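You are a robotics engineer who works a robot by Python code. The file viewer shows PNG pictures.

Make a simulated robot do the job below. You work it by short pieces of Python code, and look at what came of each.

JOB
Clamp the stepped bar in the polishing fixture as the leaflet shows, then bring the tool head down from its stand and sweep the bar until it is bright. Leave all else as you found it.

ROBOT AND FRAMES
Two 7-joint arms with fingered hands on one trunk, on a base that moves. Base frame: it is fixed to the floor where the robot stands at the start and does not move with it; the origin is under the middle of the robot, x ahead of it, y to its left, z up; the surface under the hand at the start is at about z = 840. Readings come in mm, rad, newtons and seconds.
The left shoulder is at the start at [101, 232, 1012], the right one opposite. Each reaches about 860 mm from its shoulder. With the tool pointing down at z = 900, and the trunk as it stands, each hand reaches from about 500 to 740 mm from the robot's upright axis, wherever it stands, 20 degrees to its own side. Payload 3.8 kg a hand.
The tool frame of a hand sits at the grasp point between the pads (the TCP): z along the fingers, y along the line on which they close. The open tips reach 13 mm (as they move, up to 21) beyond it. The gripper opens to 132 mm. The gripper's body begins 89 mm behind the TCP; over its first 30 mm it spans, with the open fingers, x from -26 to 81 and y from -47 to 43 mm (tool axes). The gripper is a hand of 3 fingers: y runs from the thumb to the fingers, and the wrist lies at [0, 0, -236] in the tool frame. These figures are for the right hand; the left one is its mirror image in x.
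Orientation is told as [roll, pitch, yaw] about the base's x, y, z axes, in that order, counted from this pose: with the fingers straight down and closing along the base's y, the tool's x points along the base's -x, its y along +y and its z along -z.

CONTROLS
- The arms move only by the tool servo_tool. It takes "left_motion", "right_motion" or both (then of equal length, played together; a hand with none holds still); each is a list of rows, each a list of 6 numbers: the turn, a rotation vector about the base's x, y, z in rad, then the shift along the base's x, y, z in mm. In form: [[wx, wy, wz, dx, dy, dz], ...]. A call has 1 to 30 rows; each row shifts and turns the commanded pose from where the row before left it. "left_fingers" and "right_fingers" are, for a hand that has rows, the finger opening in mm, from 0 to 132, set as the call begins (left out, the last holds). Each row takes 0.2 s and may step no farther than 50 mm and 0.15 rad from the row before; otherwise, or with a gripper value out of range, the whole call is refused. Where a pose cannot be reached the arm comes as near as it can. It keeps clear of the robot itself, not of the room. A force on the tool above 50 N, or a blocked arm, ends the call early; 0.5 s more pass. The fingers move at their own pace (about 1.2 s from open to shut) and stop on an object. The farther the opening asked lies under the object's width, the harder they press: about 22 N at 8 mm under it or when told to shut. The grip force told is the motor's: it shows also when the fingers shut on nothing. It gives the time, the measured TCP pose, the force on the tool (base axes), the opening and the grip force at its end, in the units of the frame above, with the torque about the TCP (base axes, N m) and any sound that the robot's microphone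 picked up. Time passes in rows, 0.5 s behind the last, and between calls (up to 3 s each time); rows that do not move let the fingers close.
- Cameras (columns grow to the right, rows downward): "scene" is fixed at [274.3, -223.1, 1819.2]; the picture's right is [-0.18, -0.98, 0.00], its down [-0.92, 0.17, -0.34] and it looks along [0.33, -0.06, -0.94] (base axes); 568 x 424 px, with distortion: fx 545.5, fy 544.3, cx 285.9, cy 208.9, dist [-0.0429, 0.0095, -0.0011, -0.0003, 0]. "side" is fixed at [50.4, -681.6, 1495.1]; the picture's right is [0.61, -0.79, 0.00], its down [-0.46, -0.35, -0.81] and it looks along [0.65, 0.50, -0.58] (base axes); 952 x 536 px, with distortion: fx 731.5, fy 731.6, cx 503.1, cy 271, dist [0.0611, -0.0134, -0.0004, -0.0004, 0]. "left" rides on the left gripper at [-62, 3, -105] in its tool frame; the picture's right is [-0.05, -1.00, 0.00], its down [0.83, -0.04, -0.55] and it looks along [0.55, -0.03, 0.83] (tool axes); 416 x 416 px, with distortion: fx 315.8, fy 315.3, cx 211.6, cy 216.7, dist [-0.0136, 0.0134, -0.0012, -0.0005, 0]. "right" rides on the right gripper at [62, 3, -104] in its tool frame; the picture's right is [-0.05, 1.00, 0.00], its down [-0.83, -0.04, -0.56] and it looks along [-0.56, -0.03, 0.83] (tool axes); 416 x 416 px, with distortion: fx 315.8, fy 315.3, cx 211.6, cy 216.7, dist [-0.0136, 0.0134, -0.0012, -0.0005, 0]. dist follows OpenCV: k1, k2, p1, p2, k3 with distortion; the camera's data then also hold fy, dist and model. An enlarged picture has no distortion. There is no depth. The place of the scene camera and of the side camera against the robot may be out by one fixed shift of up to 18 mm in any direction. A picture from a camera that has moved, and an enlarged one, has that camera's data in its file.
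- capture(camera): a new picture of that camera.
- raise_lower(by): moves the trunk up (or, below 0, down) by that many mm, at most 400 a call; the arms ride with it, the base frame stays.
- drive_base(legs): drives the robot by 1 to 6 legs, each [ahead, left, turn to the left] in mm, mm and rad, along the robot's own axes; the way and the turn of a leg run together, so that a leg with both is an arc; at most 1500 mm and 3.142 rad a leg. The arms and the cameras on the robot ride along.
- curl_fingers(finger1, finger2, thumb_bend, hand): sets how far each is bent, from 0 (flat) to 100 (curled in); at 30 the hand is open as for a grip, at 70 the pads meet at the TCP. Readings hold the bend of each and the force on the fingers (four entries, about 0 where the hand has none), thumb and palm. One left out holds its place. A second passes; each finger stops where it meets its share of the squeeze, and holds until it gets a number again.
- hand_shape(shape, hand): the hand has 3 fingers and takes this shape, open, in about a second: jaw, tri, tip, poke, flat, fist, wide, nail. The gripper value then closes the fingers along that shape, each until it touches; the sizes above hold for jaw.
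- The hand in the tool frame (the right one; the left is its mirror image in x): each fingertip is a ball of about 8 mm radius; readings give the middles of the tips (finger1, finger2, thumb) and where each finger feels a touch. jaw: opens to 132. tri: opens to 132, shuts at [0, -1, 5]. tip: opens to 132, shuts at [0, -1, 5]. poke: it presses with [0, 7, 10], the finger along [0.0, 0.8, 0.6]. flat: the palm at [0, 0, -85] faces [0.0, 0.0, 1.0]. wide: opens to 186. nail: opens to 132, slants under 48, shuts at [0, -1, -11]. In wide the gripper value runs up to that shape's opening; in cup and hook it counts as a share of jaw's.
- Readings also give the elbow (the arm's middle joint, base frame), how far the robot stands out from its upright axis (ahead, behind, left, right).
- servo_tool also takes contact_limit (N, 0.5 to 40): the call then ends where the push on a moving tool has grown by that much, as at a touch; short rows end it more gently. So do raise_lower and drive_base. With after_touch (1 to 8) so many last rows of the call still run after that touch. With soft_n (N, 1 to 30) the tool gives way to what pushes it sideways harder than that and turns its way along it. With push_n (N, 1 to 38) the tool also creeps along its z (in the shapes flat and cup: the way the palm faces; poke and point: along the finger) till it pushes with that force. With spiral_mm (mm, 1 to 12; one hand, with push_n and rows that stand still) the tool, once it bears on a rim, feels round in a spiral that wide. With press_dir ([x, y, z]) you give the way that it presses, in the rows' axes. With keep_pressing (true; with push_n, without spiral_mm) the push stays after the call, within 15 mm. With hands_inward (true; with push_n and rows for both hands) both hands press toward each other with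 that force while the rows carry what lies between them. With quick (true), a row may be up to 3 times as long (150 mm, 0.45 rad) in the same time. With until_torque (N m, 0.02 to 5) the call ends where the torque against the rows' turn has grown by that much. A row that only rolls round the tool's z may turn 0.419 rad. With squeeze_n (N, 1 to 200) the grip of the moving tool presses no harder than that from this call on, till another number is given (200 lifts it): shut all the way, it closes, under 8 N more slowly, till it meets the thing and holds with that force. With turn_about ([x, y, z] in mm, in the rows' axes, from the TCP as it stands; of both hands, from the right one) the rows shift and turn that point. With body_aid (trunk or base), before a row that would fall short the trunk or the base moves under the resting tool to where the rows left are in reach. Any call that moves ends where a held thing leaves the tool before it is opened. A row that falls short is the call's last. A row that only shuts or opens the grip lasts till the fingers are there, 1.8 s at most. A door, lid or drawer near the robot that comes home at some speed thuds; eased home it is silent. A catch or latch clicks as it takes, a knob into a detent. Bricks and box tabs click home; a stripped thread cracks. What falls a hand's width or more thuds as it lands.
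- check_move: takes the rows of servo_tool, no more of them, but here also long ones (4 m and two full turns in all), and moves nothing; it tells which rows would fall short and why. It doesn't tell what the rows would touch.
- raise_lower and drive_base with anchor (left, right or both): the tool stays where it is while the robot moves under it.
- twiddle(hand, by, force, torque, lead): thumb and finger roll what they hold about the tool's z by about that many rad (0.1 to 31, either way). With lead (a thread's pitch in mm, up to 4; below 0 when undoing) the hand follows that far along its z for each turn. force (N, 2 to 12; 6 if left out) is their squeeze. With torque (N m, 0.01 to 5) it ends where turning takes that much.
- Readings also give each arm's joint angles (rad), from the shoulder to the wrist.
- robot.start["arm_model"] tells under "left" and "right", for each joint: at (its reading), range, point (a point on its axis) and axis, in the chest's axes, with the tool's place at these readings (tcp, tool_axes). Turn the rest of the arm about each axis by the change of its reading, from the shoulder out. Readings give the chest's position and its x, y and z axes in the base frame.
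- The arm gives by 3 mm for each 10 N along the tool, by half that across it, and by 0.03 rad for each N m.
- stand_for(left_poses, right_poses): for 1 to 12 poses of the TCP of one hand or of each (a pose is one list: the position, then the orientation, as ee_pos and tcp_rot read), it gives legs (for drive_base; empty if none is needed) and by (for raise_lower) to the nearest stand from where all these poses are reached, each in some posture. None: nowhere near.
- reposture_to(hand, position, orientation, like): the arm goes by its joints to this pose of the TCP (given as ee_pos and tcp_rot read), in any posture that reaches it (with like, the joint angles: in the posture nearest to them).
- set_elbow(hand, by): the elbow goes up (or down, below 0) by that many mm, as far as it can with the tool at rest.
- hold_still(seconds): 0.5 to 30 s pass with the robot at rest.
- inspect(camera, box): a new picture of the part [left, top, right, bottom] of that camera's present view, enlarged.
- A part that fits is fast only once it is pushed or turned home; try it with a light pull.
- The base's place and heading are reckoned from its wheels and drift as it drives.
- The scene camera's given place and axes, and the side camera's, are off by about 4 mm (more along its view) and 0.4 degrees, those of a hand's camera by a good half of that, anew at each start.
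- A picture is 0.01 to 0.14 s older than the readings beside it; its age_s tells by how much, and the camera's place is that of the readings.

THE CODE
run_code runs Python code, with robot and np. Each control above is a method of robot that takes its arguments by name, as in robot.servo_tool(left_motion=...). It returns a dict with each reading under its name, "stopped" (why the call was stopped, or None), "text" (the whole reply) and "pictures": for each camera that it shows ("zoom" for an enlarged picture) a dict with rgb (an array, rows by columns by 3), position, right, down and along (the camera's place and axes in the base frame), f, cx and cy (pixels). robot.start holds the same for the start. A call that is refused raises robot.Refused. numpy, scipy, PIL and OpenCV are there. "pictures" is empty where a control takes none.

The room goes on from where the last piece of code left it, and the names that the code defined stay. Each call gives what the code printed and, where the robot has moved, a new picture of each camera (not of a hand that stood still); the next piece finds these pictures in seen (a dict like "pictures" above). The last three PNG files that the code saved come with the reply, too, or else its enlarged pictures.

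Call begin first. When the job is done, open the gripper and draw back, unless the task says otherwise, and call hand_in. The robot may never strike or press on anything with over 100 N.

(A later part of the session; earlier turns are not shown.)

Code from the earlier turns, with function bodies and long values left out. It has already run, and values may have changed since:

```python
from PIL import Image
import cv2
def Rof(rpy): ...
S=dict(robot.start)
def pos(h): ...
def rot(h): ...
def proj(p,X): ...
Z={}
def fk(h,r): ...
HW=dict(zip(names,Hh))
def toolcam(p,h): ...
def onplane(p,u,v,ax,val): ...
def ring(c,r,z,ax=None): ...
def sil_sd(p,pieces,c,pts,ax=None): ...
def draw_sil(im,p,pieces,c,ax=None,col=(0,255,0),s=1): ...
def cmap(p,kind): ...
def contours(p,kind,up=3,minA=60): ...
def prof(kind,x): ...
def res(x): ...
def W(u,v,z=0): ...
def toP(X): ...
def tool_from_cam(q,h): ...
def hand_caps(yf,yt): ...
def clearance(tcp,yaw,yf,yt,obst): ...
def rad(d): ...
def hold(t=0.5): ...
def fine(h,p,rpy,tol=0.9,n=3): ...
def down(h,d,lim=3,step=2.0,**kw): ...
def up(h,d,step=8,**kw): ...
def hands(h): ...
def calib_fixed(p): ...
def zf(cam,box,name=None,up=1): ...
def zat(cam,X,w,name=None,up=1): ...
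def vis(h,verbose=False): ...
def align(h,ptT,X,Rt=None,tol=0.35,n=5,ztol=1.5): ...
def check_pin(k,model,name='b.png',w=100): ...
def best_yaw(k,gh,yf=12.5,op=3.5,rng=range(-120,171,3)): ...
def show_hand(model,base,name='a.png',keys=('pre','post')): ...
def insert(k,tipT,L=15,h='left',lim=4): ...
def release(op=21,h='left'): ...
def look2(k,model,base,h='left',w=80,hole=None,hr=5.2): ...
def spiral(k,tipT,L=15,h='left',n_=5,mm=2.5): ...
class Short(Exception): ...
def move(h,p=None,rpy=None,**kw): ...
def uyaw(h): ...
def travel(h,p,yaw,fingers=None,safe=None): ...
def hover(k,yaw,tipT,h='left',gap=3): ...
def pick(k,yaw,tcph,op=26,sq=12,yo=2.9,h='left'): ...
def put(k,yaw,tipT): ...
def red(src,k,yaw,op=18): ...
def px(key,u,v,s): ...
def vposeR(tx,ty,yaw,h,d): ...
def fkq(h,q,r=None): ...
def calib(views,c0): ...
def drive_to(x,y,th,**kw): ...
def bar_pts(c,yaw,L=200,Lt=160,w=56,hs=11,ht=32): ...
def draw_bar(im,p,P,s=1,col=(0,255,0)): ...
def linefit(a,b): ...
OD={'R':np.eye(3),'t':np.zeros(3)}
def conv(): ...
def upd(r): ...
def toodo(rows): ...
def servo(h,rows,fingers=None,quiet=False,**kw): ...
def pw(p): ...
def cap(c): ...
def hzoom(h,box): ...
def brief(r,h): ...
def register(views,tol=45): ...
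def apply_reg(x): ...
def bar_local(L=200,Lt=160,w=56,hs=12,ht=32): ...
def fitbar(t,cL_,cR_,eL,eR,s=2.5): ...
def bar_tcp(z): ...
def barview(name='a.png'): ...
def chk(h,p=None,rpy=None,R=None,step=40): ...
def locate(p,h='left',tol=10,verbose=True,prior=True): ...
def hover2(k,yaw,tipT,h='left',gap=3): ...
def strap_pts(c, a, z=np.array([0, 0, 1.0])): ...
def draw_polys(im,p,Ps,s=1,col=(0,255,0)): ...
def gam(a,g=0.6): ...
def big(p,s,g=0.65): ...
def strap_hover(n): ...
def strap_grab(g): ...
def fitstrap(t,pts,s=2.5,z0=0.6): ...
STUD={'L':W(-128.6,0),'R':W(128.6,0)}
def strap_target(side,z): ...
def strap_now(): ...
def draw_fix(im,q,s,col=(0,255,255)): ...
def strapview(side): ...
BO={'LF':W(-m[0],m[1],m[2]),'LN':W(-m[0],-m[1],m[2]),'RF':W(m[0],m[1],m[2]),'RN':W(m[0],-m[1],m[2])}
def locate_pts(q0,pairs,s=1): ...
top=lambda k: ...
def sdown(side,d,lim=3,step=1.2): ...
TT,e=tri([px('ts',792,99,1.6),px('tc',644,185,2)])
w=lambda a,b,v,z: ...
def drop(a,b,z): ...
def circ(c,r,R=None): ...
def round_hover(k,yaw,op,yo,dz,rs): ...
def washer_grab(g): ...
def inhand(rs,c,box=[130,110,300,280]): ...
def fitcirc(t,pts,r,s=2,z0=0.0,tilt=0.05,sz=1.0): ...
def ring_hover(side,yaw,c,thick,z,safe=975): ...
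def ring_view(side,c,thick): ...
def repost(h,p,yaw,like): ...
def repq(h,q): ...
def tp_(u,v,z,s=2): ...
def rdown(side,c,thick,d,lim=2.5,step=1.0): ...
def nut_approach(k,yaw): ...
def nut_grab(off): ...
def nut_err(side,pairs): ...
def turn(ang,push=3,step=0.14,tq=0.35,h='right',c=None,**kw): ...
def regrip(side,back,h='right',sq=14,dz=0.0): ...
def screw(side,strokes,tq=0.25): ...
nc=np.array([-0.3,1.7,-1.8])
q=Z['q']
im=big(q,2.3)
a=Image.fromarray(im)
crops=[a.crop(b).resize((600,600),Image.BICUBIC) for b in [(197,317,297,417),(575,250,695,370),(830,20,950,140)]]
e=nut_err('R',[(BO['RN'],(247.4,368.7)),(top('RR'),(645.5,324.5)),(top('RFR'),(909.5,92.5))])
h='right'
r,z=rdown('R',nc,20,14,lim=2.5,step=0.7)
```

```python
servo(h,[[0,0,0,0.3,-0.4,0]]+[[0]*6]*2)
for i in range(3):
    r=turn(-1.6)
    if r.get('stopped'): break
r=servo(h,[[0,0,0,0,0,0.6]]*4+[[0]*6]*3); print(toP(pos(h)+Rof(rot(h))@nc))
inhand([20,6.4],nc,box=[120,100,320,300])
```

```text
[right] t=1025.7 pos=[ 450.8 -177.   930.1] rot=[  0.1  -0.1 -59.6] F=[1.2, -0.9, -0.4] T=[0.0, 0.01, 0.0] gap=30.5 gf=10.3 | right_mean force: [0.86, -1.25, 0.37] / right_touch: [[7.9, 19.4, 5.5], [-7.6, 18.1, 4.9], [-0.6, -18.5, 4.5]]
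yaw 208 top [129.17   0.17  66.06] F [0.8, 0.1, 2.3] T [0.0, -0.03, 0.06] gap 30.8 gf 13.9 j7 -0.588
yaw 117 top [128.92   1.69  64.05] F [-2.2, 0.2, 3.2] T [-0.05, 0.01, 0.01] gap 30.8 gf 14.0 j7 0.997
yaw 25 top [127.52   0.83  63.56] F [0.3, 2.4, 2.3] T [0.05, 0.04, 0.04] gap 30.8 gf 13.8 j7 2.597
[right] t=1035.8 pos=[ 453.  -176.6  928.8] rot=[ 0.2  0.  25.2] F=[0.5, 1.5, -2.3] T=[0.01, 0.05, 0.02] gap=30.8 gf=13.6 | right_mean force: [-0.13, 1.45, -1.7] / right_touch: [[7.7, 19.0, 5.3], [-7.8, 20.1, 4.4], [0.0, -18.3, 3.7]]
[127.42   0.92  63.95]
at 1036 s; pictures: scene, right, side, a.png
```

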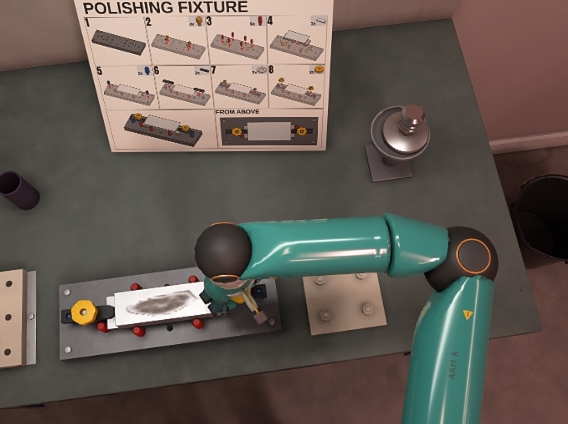

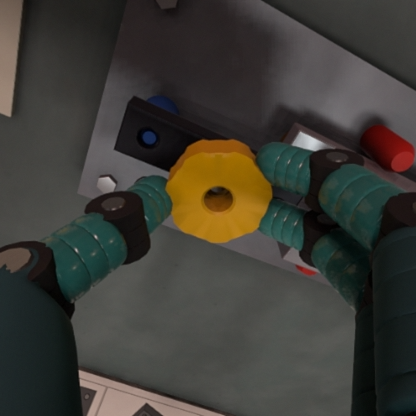

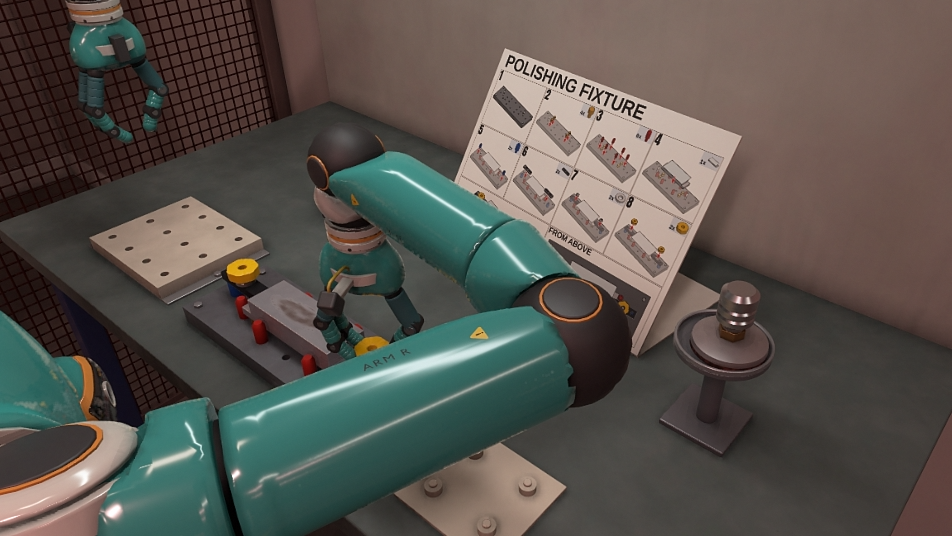

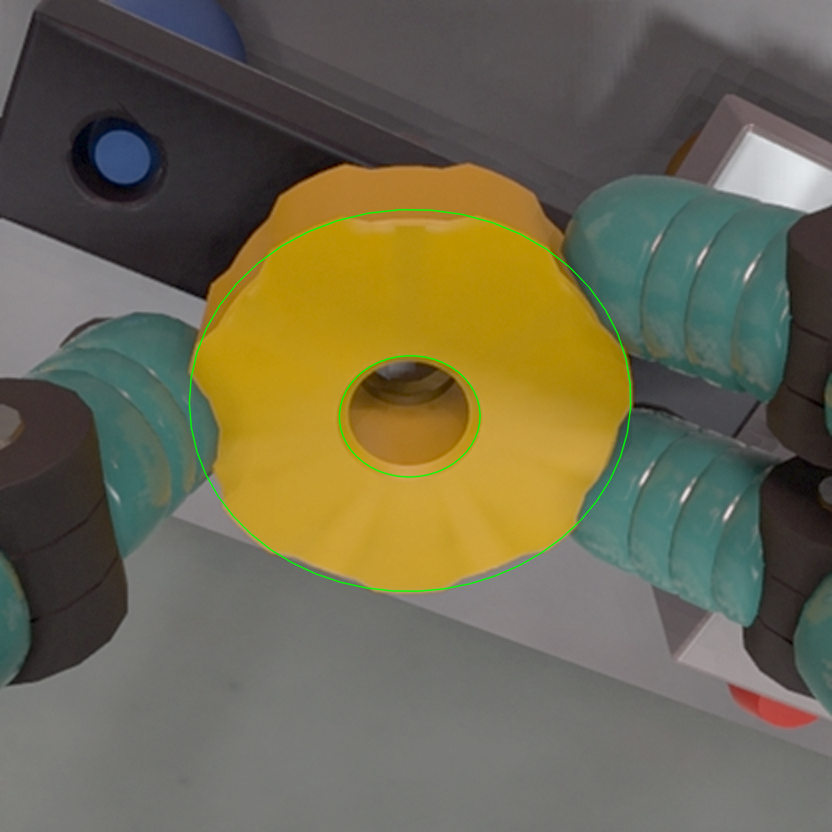

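```python
def screw2(side,strokes,tq=0.25,dz=0.6):
    for i in range(strokes):
        regrip(side,rad(270),dz=dz)
        for j in range(2):
            r=turn(-rad(135),push=2,tq=tq,step=0.13)
            if r.get('stopped'): return True
    return False
servo(h,[[0,0,0,0,0,-0.5]]+[[0]*6],quiet=True)
print(screw2('R',3))
inhand([20,6.4],nc,box=[120,100,320,300])
```

```text
regrip yaw 295 [128.25   1.07  64.25] [-0.62, -0.21, 0.0] 33.6 14.2 [[10.3, 18.5, 4.7], [-9.6, 19.2, 4.9], [-1.0, -18.3, 4.3]]
yaw 160 top [128.56   2.54  64.16] F [0.7, 1.0, 1.9] T [0.01, 0.04, 0.05] gap 33.4 gf 13.8 j7 0.25
yaw 25 top [129.43   2.26  63.25] F [-0.5, -0.5, 2.2] T [0.04, 0.0, 0.01] gap 32.5 gf 10.6 j7 2.602
 regrip yaw 295 [129.31   1.73  61.75] [1.06, 0.5, 0.34] 31.1 13.9 [[8.6, 21.6, 4.7], [-8.6, 19.9, 5.9], [0.4, -16.5, 3.6]]
yaw 160 top [129.6    0.29  61.55] F [1.0, 1.2, 2.3] T [0.03, -0.04, 0.04] gap 31.1 gf 13.9 j7 0.248
yaw 24 top [127.52   0.84  61.06] F [2.9, -0.3, 2.2] T [0.06, 0.01, -0.01] gap 31.5 gf 14.2 j7 2.609
 regrip yaw 294 [127.22   0.3   60.26] [-0.28, 0.56, 0.13] 32.3 13.8 [[8.9, 18.4, 5.4], [-10.0, 19.0, 5.2], [-2.4, -17.4, 3.4]]
yaw 159 top [128.69   1.93  59.65] F [5.0, 0.2, 1.9] T [-0.02, -0.01, 0.04] gap 32.4 gf 13.4 j7 0.258
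yaw 25 top [129.94   0.48  58.55] F [-0.4, 0.4, 1.4] T [0.03, 0.01, 0.04] gap 31.2 gf 13.5 j7 2.608
False
at 1084 s; pictures: scene, right, side, a.png
```

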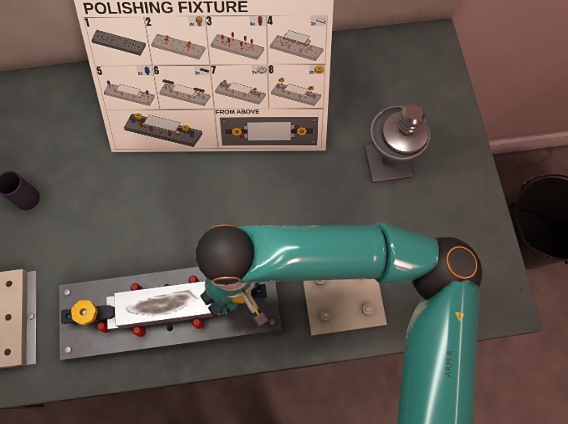

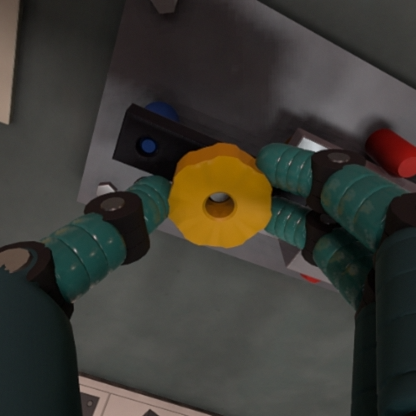

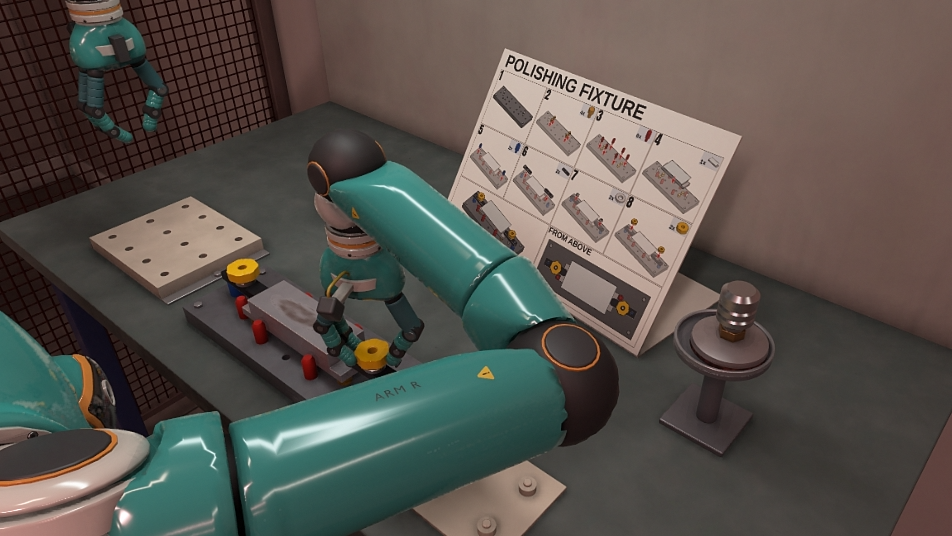

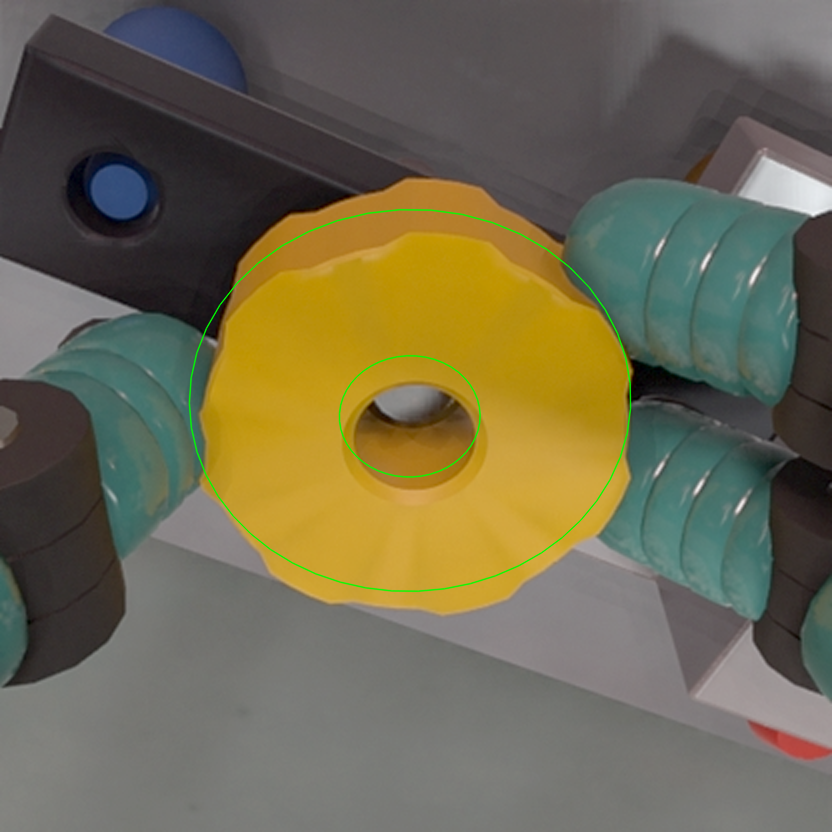

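```python
print(screw2('R',1,dz=2.8))
inhand([20,6.4],nc,box=[120,100,320,300])
```

```text
regrip yaw 295 [128.12  -1.45  60.96] [0.77, 0.16, -0.28] 32.4 14.1 [[7.8, 20.2, 4.7], [-9.7, 21.1, 5.4], [1.1, -15.4, 3.9]]
yaw 159 top [128.97   2.24  60.65] F [4.8, -0.3, 3.3] T [-0.02, 0.0, 0.03] gap 33.0 gf 13.9 j7 0.264
yaw 24 top [128.74   0.43  60.85] F [0.6, -2.3, 3.0] T [-0.03, 0.0, 0.07] gap 32.7 gf 14.1 j7 2.616
False
at 1100 s; pictures: scene, side, a.png
```

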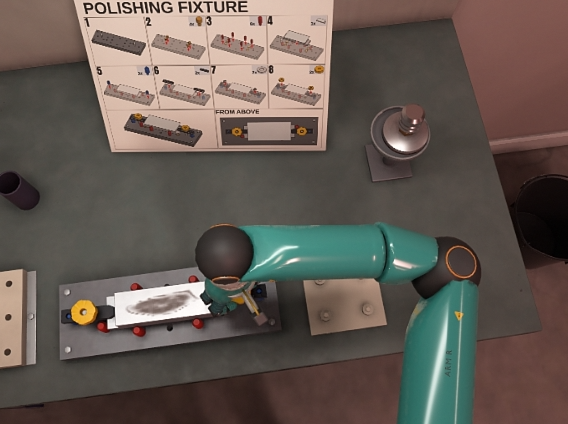

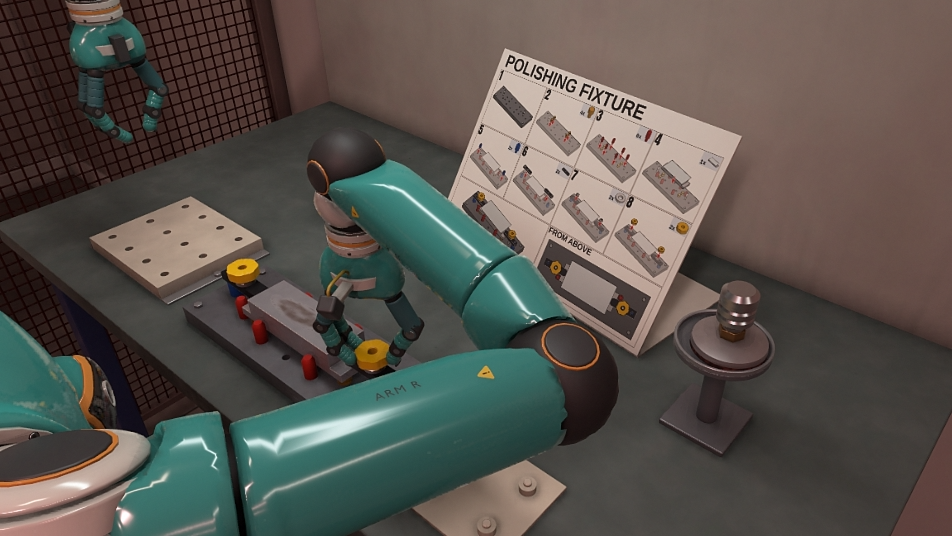

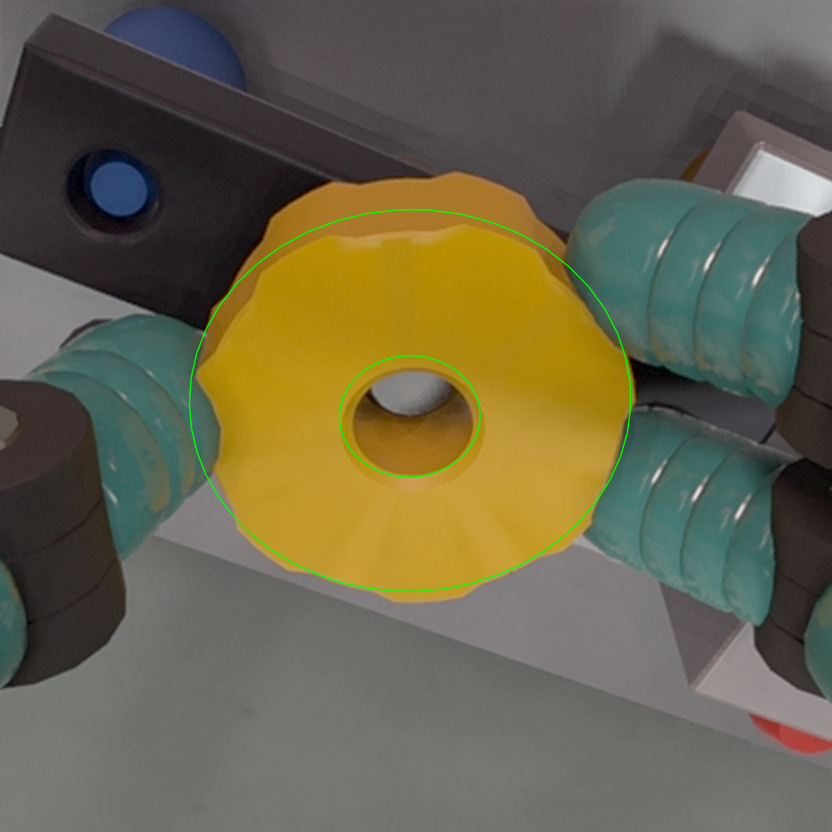

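```python
print(screw2('R',1,dz=0.6))
inhand([20,6.4],nc,box=[120,100,320,300])
```

```text
regrip yaw 294 [127.22   0.31  60.96] [0.67, 0.7, 0.14] 31.8 13.5 [[9.5, 18.2, 4.7], [-10.3, 19.9, 5.0], [-0.8, -18.1, 4.3]]
yaw 159 top [129.25   2.46  57.16] F [4.0, -3.1, 1.5] T [-0.03, 0.01, 0.27] gap 31.6 gf 13.6 j7 0.257
[right] t=1118.4 pos=[ 454.3 -178.4  922.8] rot=[ 0.1  0.5 86.7] F=[0.9, -0.5, -0.1] T=[-0.03, 0.01, 0.23] gap=31.5 gf=14.4 | right_touch: [[7.8, 18.4, 5.9], [-8.6, 19.2, 4.9], [0.4, -18.0, 3.6]] / stopped in row 11 (right hand): the torque grew by the amount asked; the commanded pose is now the measured one
yaw 87 top [130.44   1.16  57.95] F [0.9, -0.5, -0.1] T [-0.03, 0.01, 0.23] gap 31.5 gf 14.4 j7 1.517
True
at 1118 s; pictures: scene, right, side, a.png
```

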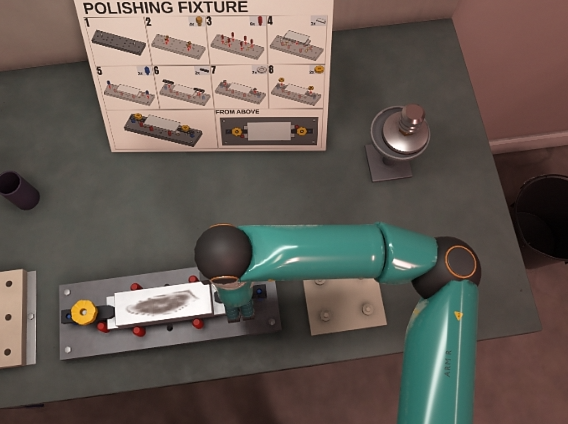

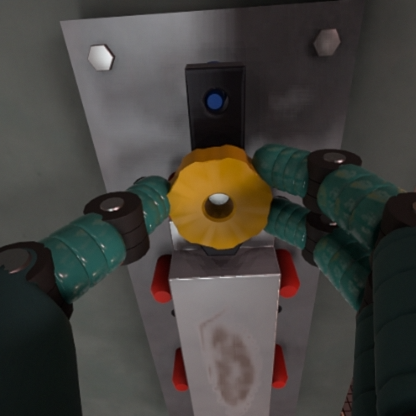

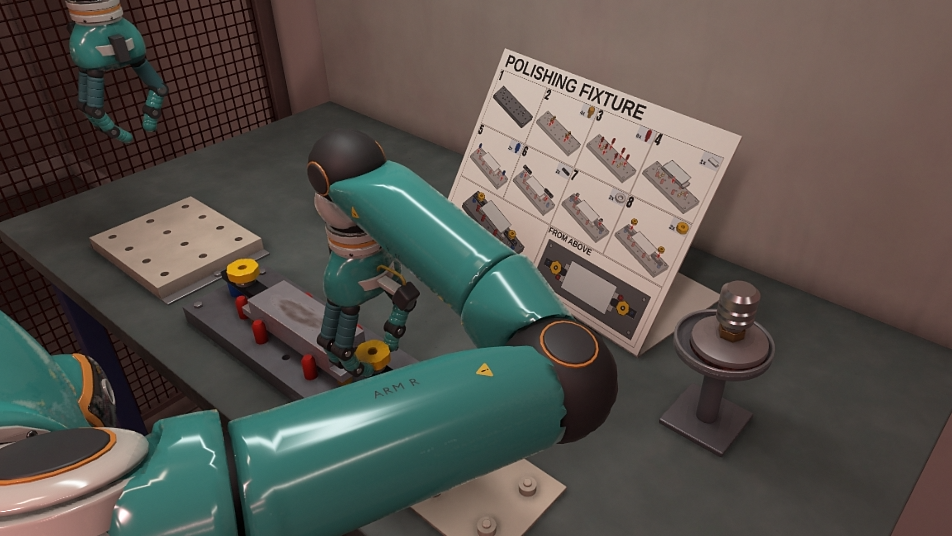

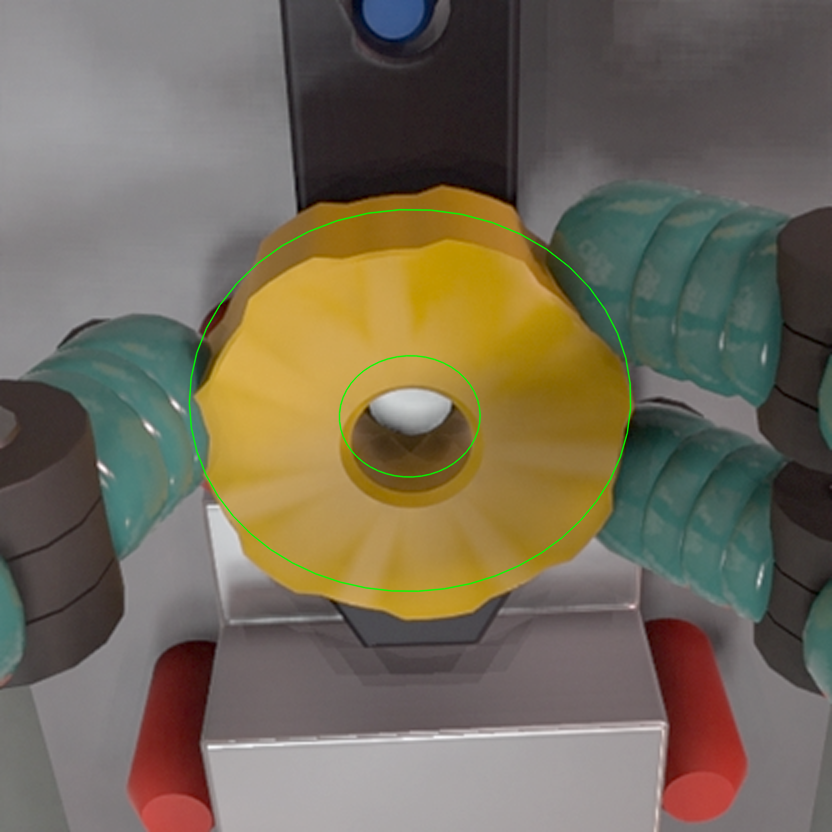

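```python
servo(h,[[0]*6]*3,fingers=48,quiet=True)
dd=Rof(rot(h))@np.r_[-1.3,0,0]
servo(h,[[0,0,0,dd[0]/2,dd[1]/2,1.0]]*2+[[0]*6]*2)
ta=OD['R'].T@Rof(rot(h))@np.r_[nc[:2],0]
servo(h,[[0,0,rad(90)/7,0,0,0]]*7+[[0]*6]*2,turn_about=list(map(float,ta)))
servo(h,[[0]*6],fingers=0,squeeze_n=200,quiet=True); r=servo(h,[[0]*6]*5)
def tighten(n,lim=0.85,st=0.1):
    ims=[]
    for i in range(n):
        r=turn(-st,push=0,step=0.05,tq=0.5)
        r=servo(h,[[0]*6]*2,quiet=True); print('   ',r['right_wrist_torque'],r['right_mean force'],r.get('sound'), round(np.degrees(uyaw(h)),1))
        full,z,t,_=hzoom('right',[150,125,290,265]); ims.append(cv2.resize(z['rgb'],(300,300)))
        if abs(r['right_wrist_torque'][2])>lim: break
    while len(ims)%4: ims.append(ims[0]*0)
    Image.fromarray(np.vstack([np.hstack(ims[i:i+4]) for i in range(0,len(ims),4)])).save('a.png')
tighten(8)
```

```text
[right] t=1121.0 pos=[ 452.9 -176.7  924.2] rot=[-0.1  0.5 86.3] F=[-0.3, 0.3, -1.2] T=[0.02, 0.01, 0.02] gap=48.2 gf=0.1 | right_mean force: [-0.01, 0.0, -0.18]
[right] t=1122.9 pos=[ 452.1 -174.   924. ] rot=[  0.1   0.4 176.5] F=[-0.5, 0.7, -1.2] T=[0.05, 0.0, -0.02] gap=48.3 gf=0.0 | right_mean force: [-0.55, -0.28, -0.11]
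[right] t=1125.4 pos=[ 452.3 -174.   923.7] rot=[  0.1   0.5 176.2] F=[1.1, -0.4, 0.3] T=[0.01, -0.02, -0.03] gap=31.6 gf=15.4 | right_mean force: [0.85, -0.07, 0.08] / right_touch: [[8.5, 17.9, 5.3], [-10.1, 18.4, 5.5], [-0.8, -18.7, 3.5]]
yaw 171 top [128.24   0.32  58.65] F [1.1, 0.0, -0.6] T [-0.01, 0.02, 0.26] gap 31.5 gf 22.0 j7 0.056
    [0.0, -0.01, 0.2] [0.69, -0.32, 0.67] None 171.3
yaw 166 top [129.28   2.01  60.15] F [0.9, -2.6, 0.1] T [-0.05, 0.01, 0.37] gap 31.7 gf 21.8 j7 0.154
    [-0.08, 0.04, 0.37] [1.29, -3.01, 0.14] None 165.7
yaw 160 top [128.53   1.52  60.44] F [1.9, -3.7, -0.3] T [-0.06, 0.02, 0.48] gap 31.2 gf 22.0 j7 0.248
    [-0.03, 0.0, 0.46] [2.89, -3.15, -0.2] None 160.1
yaw 155 top [128.71   1.79  60.45] F [3.5, -3.9, -0.4] T [0.01, 0.02, 0.54] gap 31.1 gf 21.5 j7 0.346
    [-0.01, -0.02, 0.48] [3.71, -3.95, -0.17] None 154.5
yaw 149 top [128.81   1.77  60.45] F [2.8, -4.0, 0.0] T [-0.07, 0.01, 0.56] gap 31.2 gf 21.9 j7 0.443
    [-0.02, 0.02, 0.53] [3.21, -3.28, 0.07] None 148.8
yaw 143 top [130.54   2.45  58.85] F [3.3, -3.7, 0.6] T [0.01, -0.01, 0.58] gap 31.1 gf 22.3 j7 0.539
    [0.02, -0.01, 0.57] [3.01, -3.87, -0.12] None 143.2
yaw 138 top [129.12   2.46  59.75] F [5.1, -5.6, 0.0] T [0.0, -0.01, 0.6] gap 31.1 gf 22.1 j7 0.637
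    [-0.02, -0.03, 0.57] [3.92, -5.94, -0.12] None 137.4
yaw 132 top [129.4    2.18  59.94] F [4.0, -3.9, 0.4] T [-0.04, -0.01, 0.65] gap 31.1 gf 22.0 j7 0.735
    [-0.05, -0.02, 0.59] [4.21, -4.23, -0.14] None 131.9
at 1135 s; pictures: scene, right, side, a.png
```

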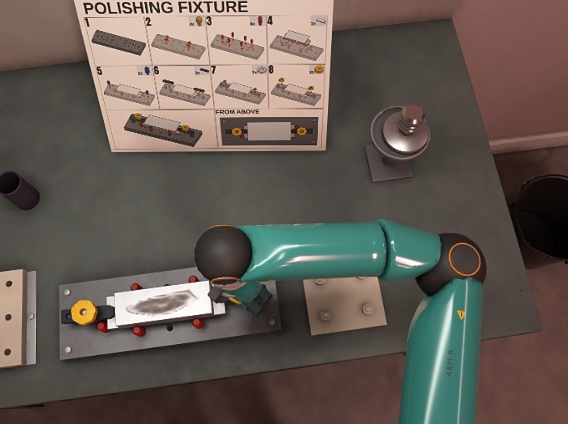

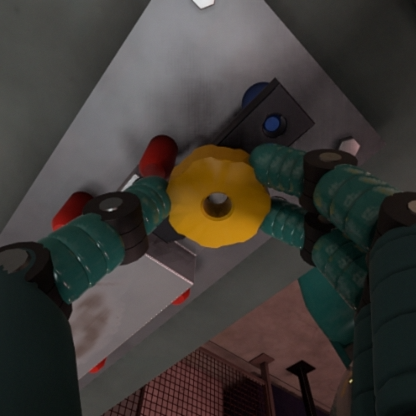

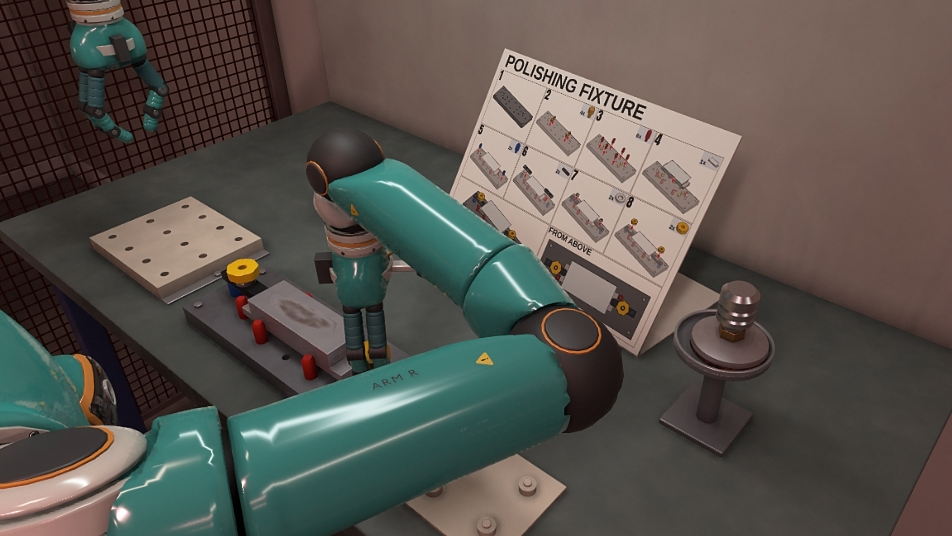

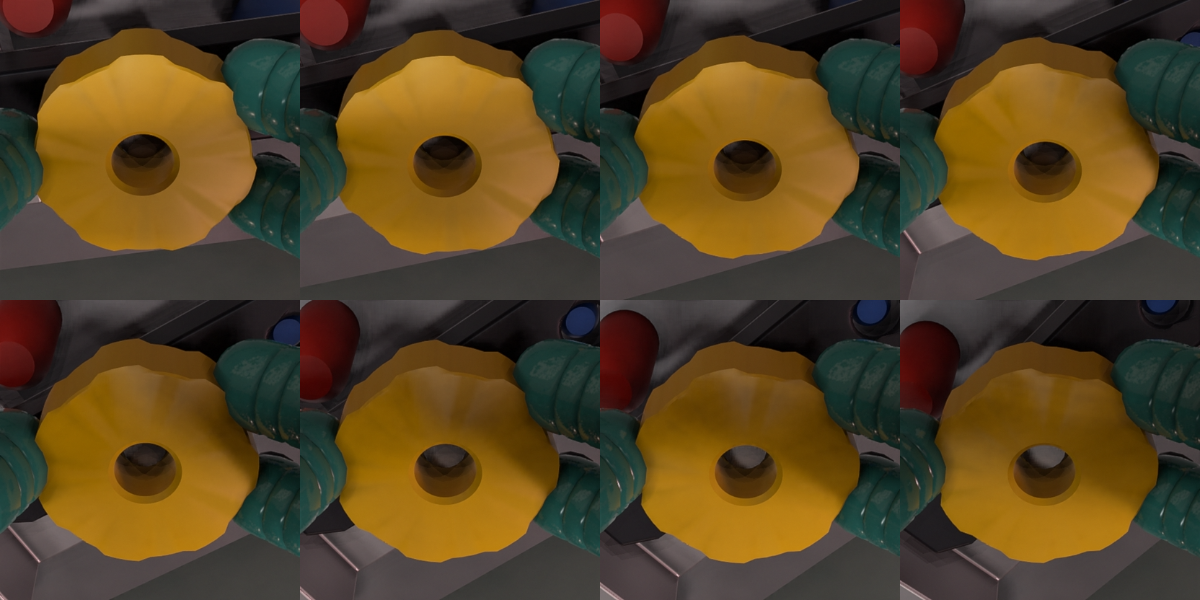

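```python
servo(h,[[0,0,0,0.6,-0.6,0]]+[[0]*6]*2)
tighten(8,lim=0.85)
```

```text
[right] t=1135.8 pos=[ 455.2 -176.2  924.6] rot=[ -0.3   0.6 131.9] F=[2.6, -5.1, -0.4] T=[-0.04, -0.02, 0.55] gap=30.3 gf=22.4 | right_mean force: [1.74, -5.87, -0.2] / right_touch: [[7.5, 16.9, 4.6], [-8.6, 19.1, 5.0], [1.3, -18.8, 4.4]]
yaw 126 top [132.29   2.98  58.65] F [2.4, -5.6, 1.0] T [0.01, -0.09, 0.51] gap 30.4 gf 22.2 j7 0.836
    [0.0, -0.03, 0.5] [3.16, -6.92, 0.05] None 125.8
yaw 120 top [132.88   3.43  59.94] F [2.3, -8.5, 0.3] T [0.0, -0.04, 0.34] gap 30.1 gf 21.7 j7 0.942
    [-0.01, 0.0, 0.35] [3.25, -8.59, 0.13] None 119.7
yaw 114 top [135.36   2.85  58.85] F [4.3, -11.3, 0.1] T [0.0, -0.05, 0.47] gap 29.7 gf 22.0 j7 1.037
    [-0.02, -0.06, 0.45] [4.48, -11.87, -0.05] None 114.3
yaw 109 top [136.4    2.77  59.34] F [4.1, -12.8, 0.0] T [-0.06, 0.0, 0.6] gap 29.4 gf 22.1 j7 1.133
    [-0.03, 0.02, 0.57] [3.5, -13.22, 0.03] None 108.7
yaw 103 top [136.09   3.44  58.04] F [4.0, -14.9, 0.1] T [-0.01, -0.02, 0.69] gap 29.0 gf 21.9 j7 1.225
    [-0.03, 0.02, 0.66] [3.97, -15.04, 0.09] None 103.2
yaw 97 top [137.69   2.05  58.65] F [1.6, -19.2, 0.2] T [-0.04, 0.06, 0.35] gap 27.7 gf 21.5 j7 1.332
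    [-0.04, 0.1, 0.38] [2.3, -20.75, 0.18] None 96.7
yaw 91 top [139.5    2.08  58.85] F [0.8, -21.7, 1.3] T [-0.04, 0.11, 0.48] gap 26.2 gf 22.0 j7 1.435
    [-0.04, 0.07, 0.44] [0.54, -21.51, 0.28] None 91.0
yaw 86 top [140.18   1.76  57.55] F [-1.5, -22.9, 0.4] T [0.01, 0.11, 0.64] gap 25.9 gf 21.9 j7 1.522
    [0.02, 0.14, 0.61] [-1.48, -23.39, 0.09] None 85.8
at 1146 s; pictures: scene, right, side, a.png
```

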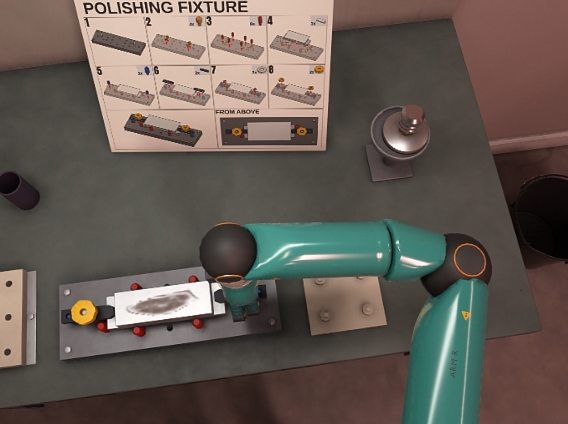

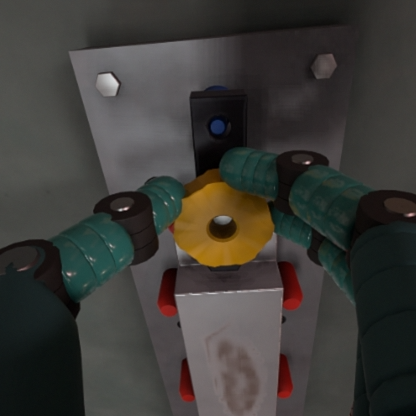

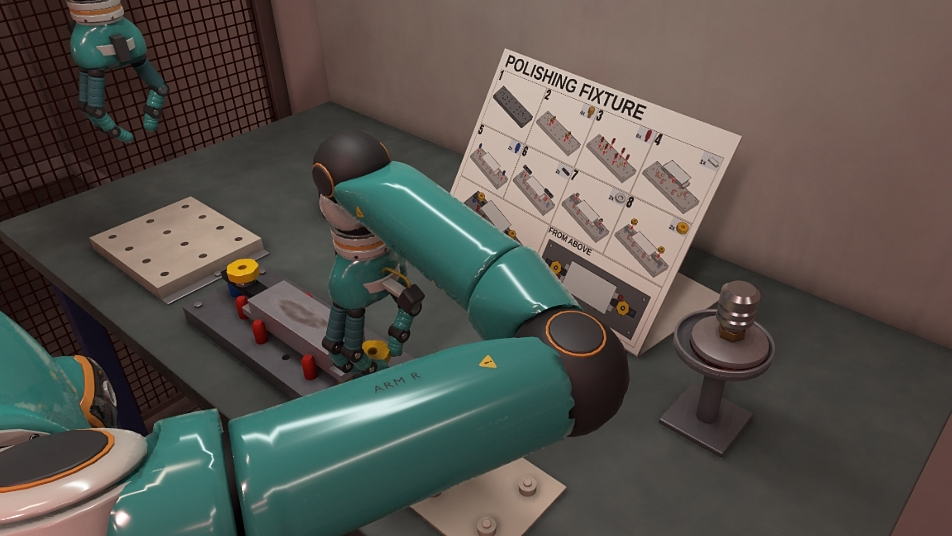

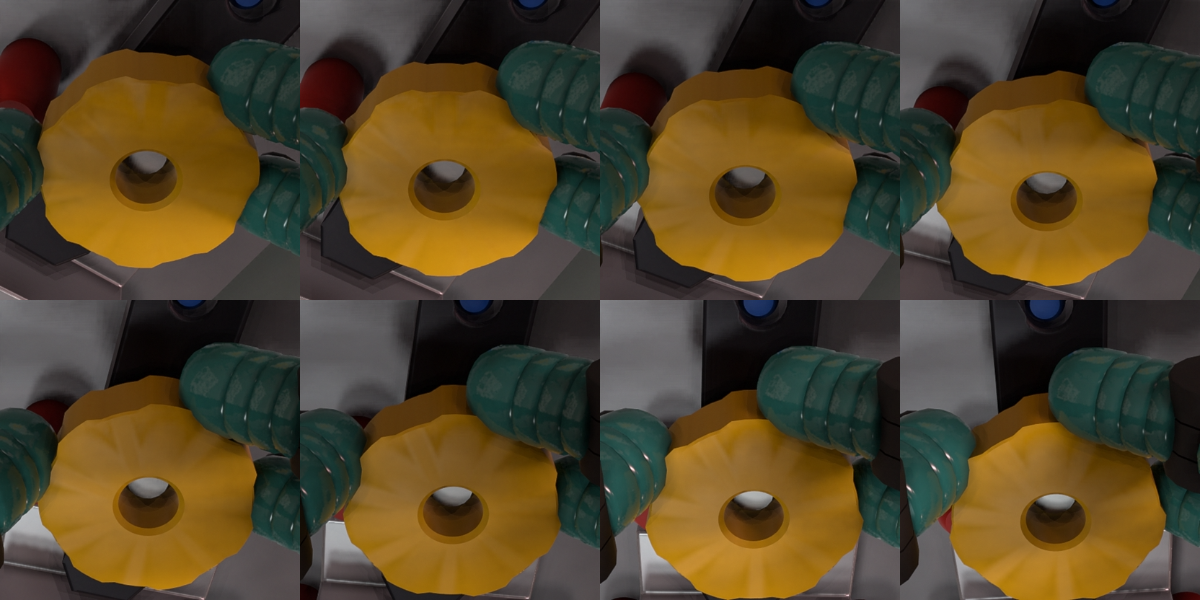

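```python
servo(h,[[0]*6]*4,fingers=54)
servo(h,[[0,0,0,0,0,4]]*4+[[0,0,0,0,0,14]]*5+[[0]*6]*2)
travel('right',np.array([470,-330,1030.]),rad(87),safe=1030)
zat('side',W(0,0,30),330,'a.png'); zat('scene',W(0,0,30),260,'b.png',up=2)
```

```text
[right] t=1148.6 pos=[ 455.2 -189.2  923.2] rot=[ 0.2  1.6 86.7] F=[0.4, 0.3, -0.5] T=[-0.02, 0.03, 0.0] gap=53.5 gf=0.0 | right_mean force: [0.14, -0.16, 0.2]
[right] t=1150.9 pos=[ 455.9 -178.2 1010.8] rot=[ 0.2  0.6 85.2] F=[-0.6, -0.4, 0.5] T=[0.02, -0.01, 0.03] gap=53.4 gf=0.0 | right_mean force: [-0.16, 0.07, 0.12]
at 1154 s; pictures: scene, right, side, a.png, b.png
```

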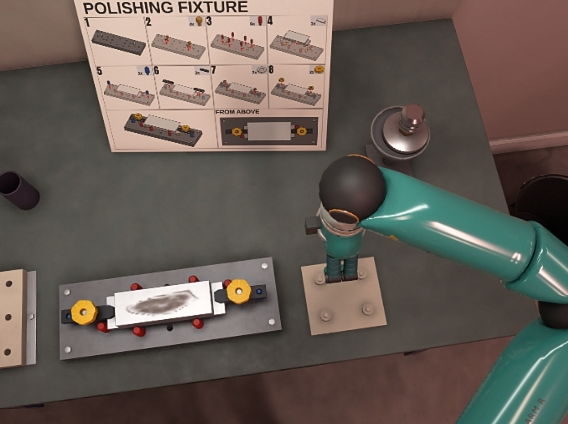

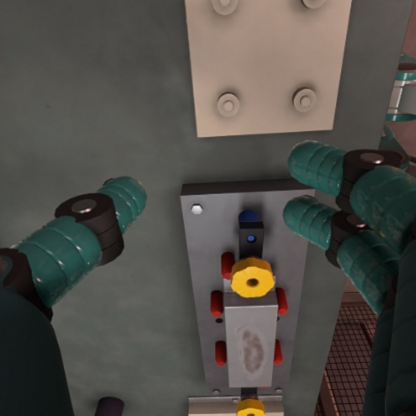

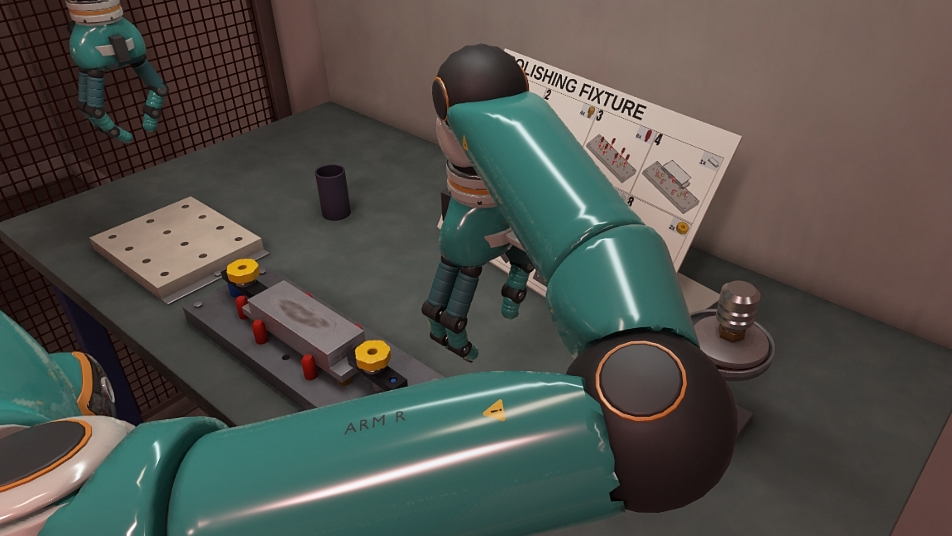

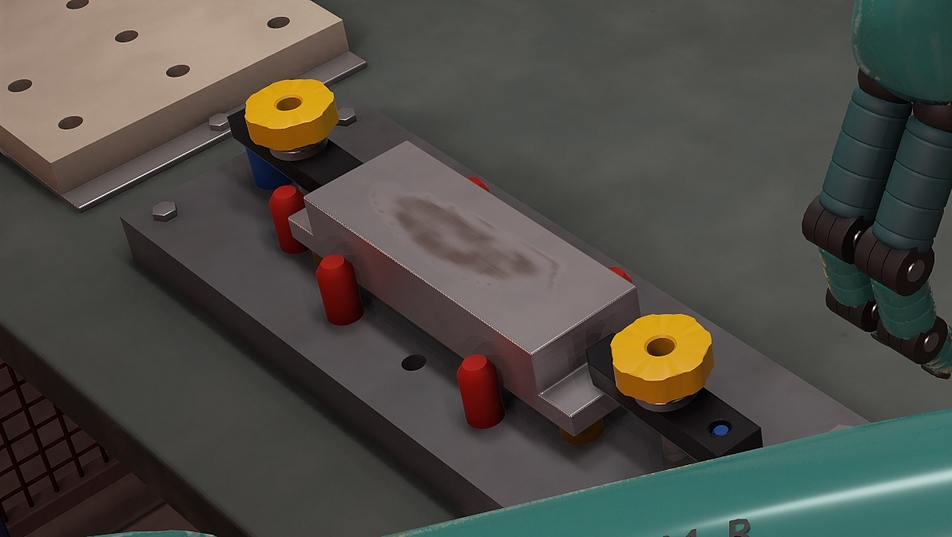

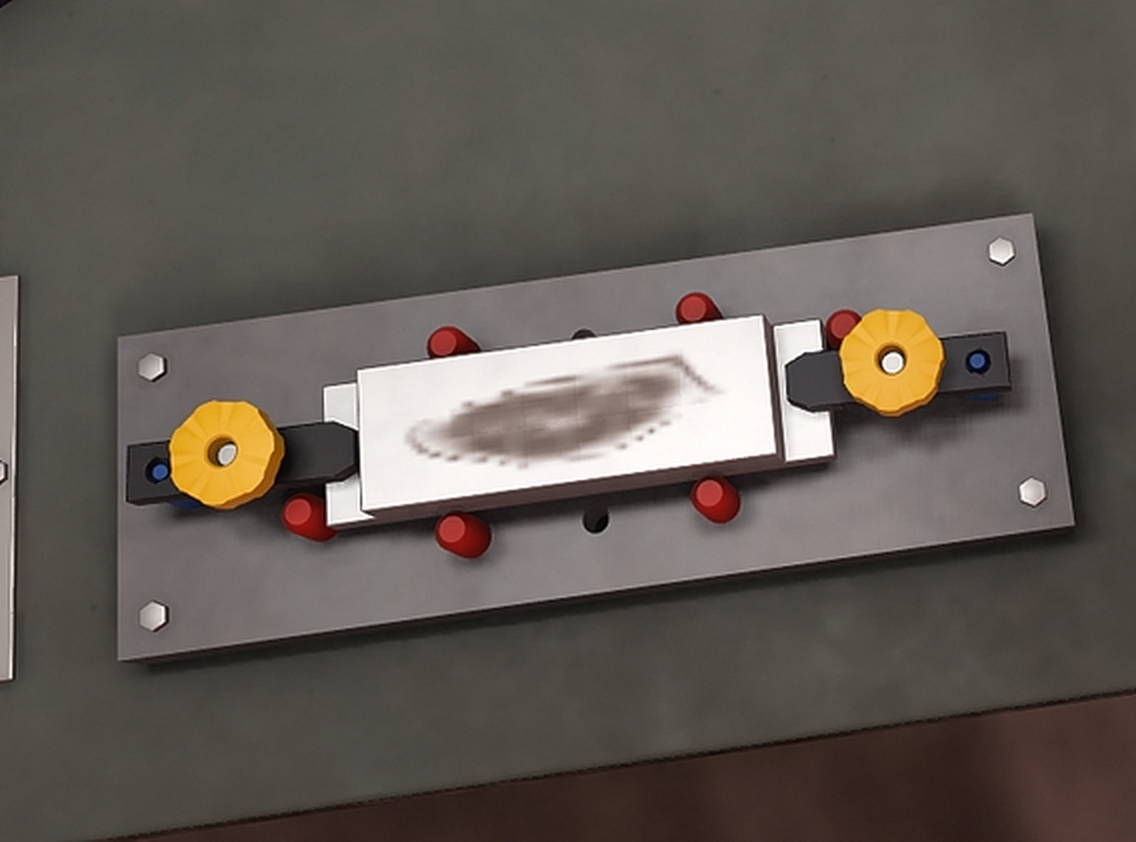

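```python
zf('scene',[100,60,330,160],'a.png',up=2) if False else None
r=robot.inspect(camera='scene',box=[95,10,330,160]); Image.fromarray(r['pictures']['zoom']['rgb']).resize((1136,int(1136*r['pictures']['zoom']['rgb'].shape[0]/r['pictures']['zoom']['rgb'].shape[1])),Image.BICUBIC).save('a.png')
for yaw in [0,45,90,135,180,225,270,315]:
    print(yaw); chk('right',TT+[0,0,-25],[0,0,rad(yaw)])
```

```text
0
every row is in reach
45
every row is in reach
90
every row is in reach
135
every row is in reach
180
every row is in reach
225
every row is in reach
270
every row is in reach
315
every row is in reach
at 1154 s; pictures: scene, side, a.png
```

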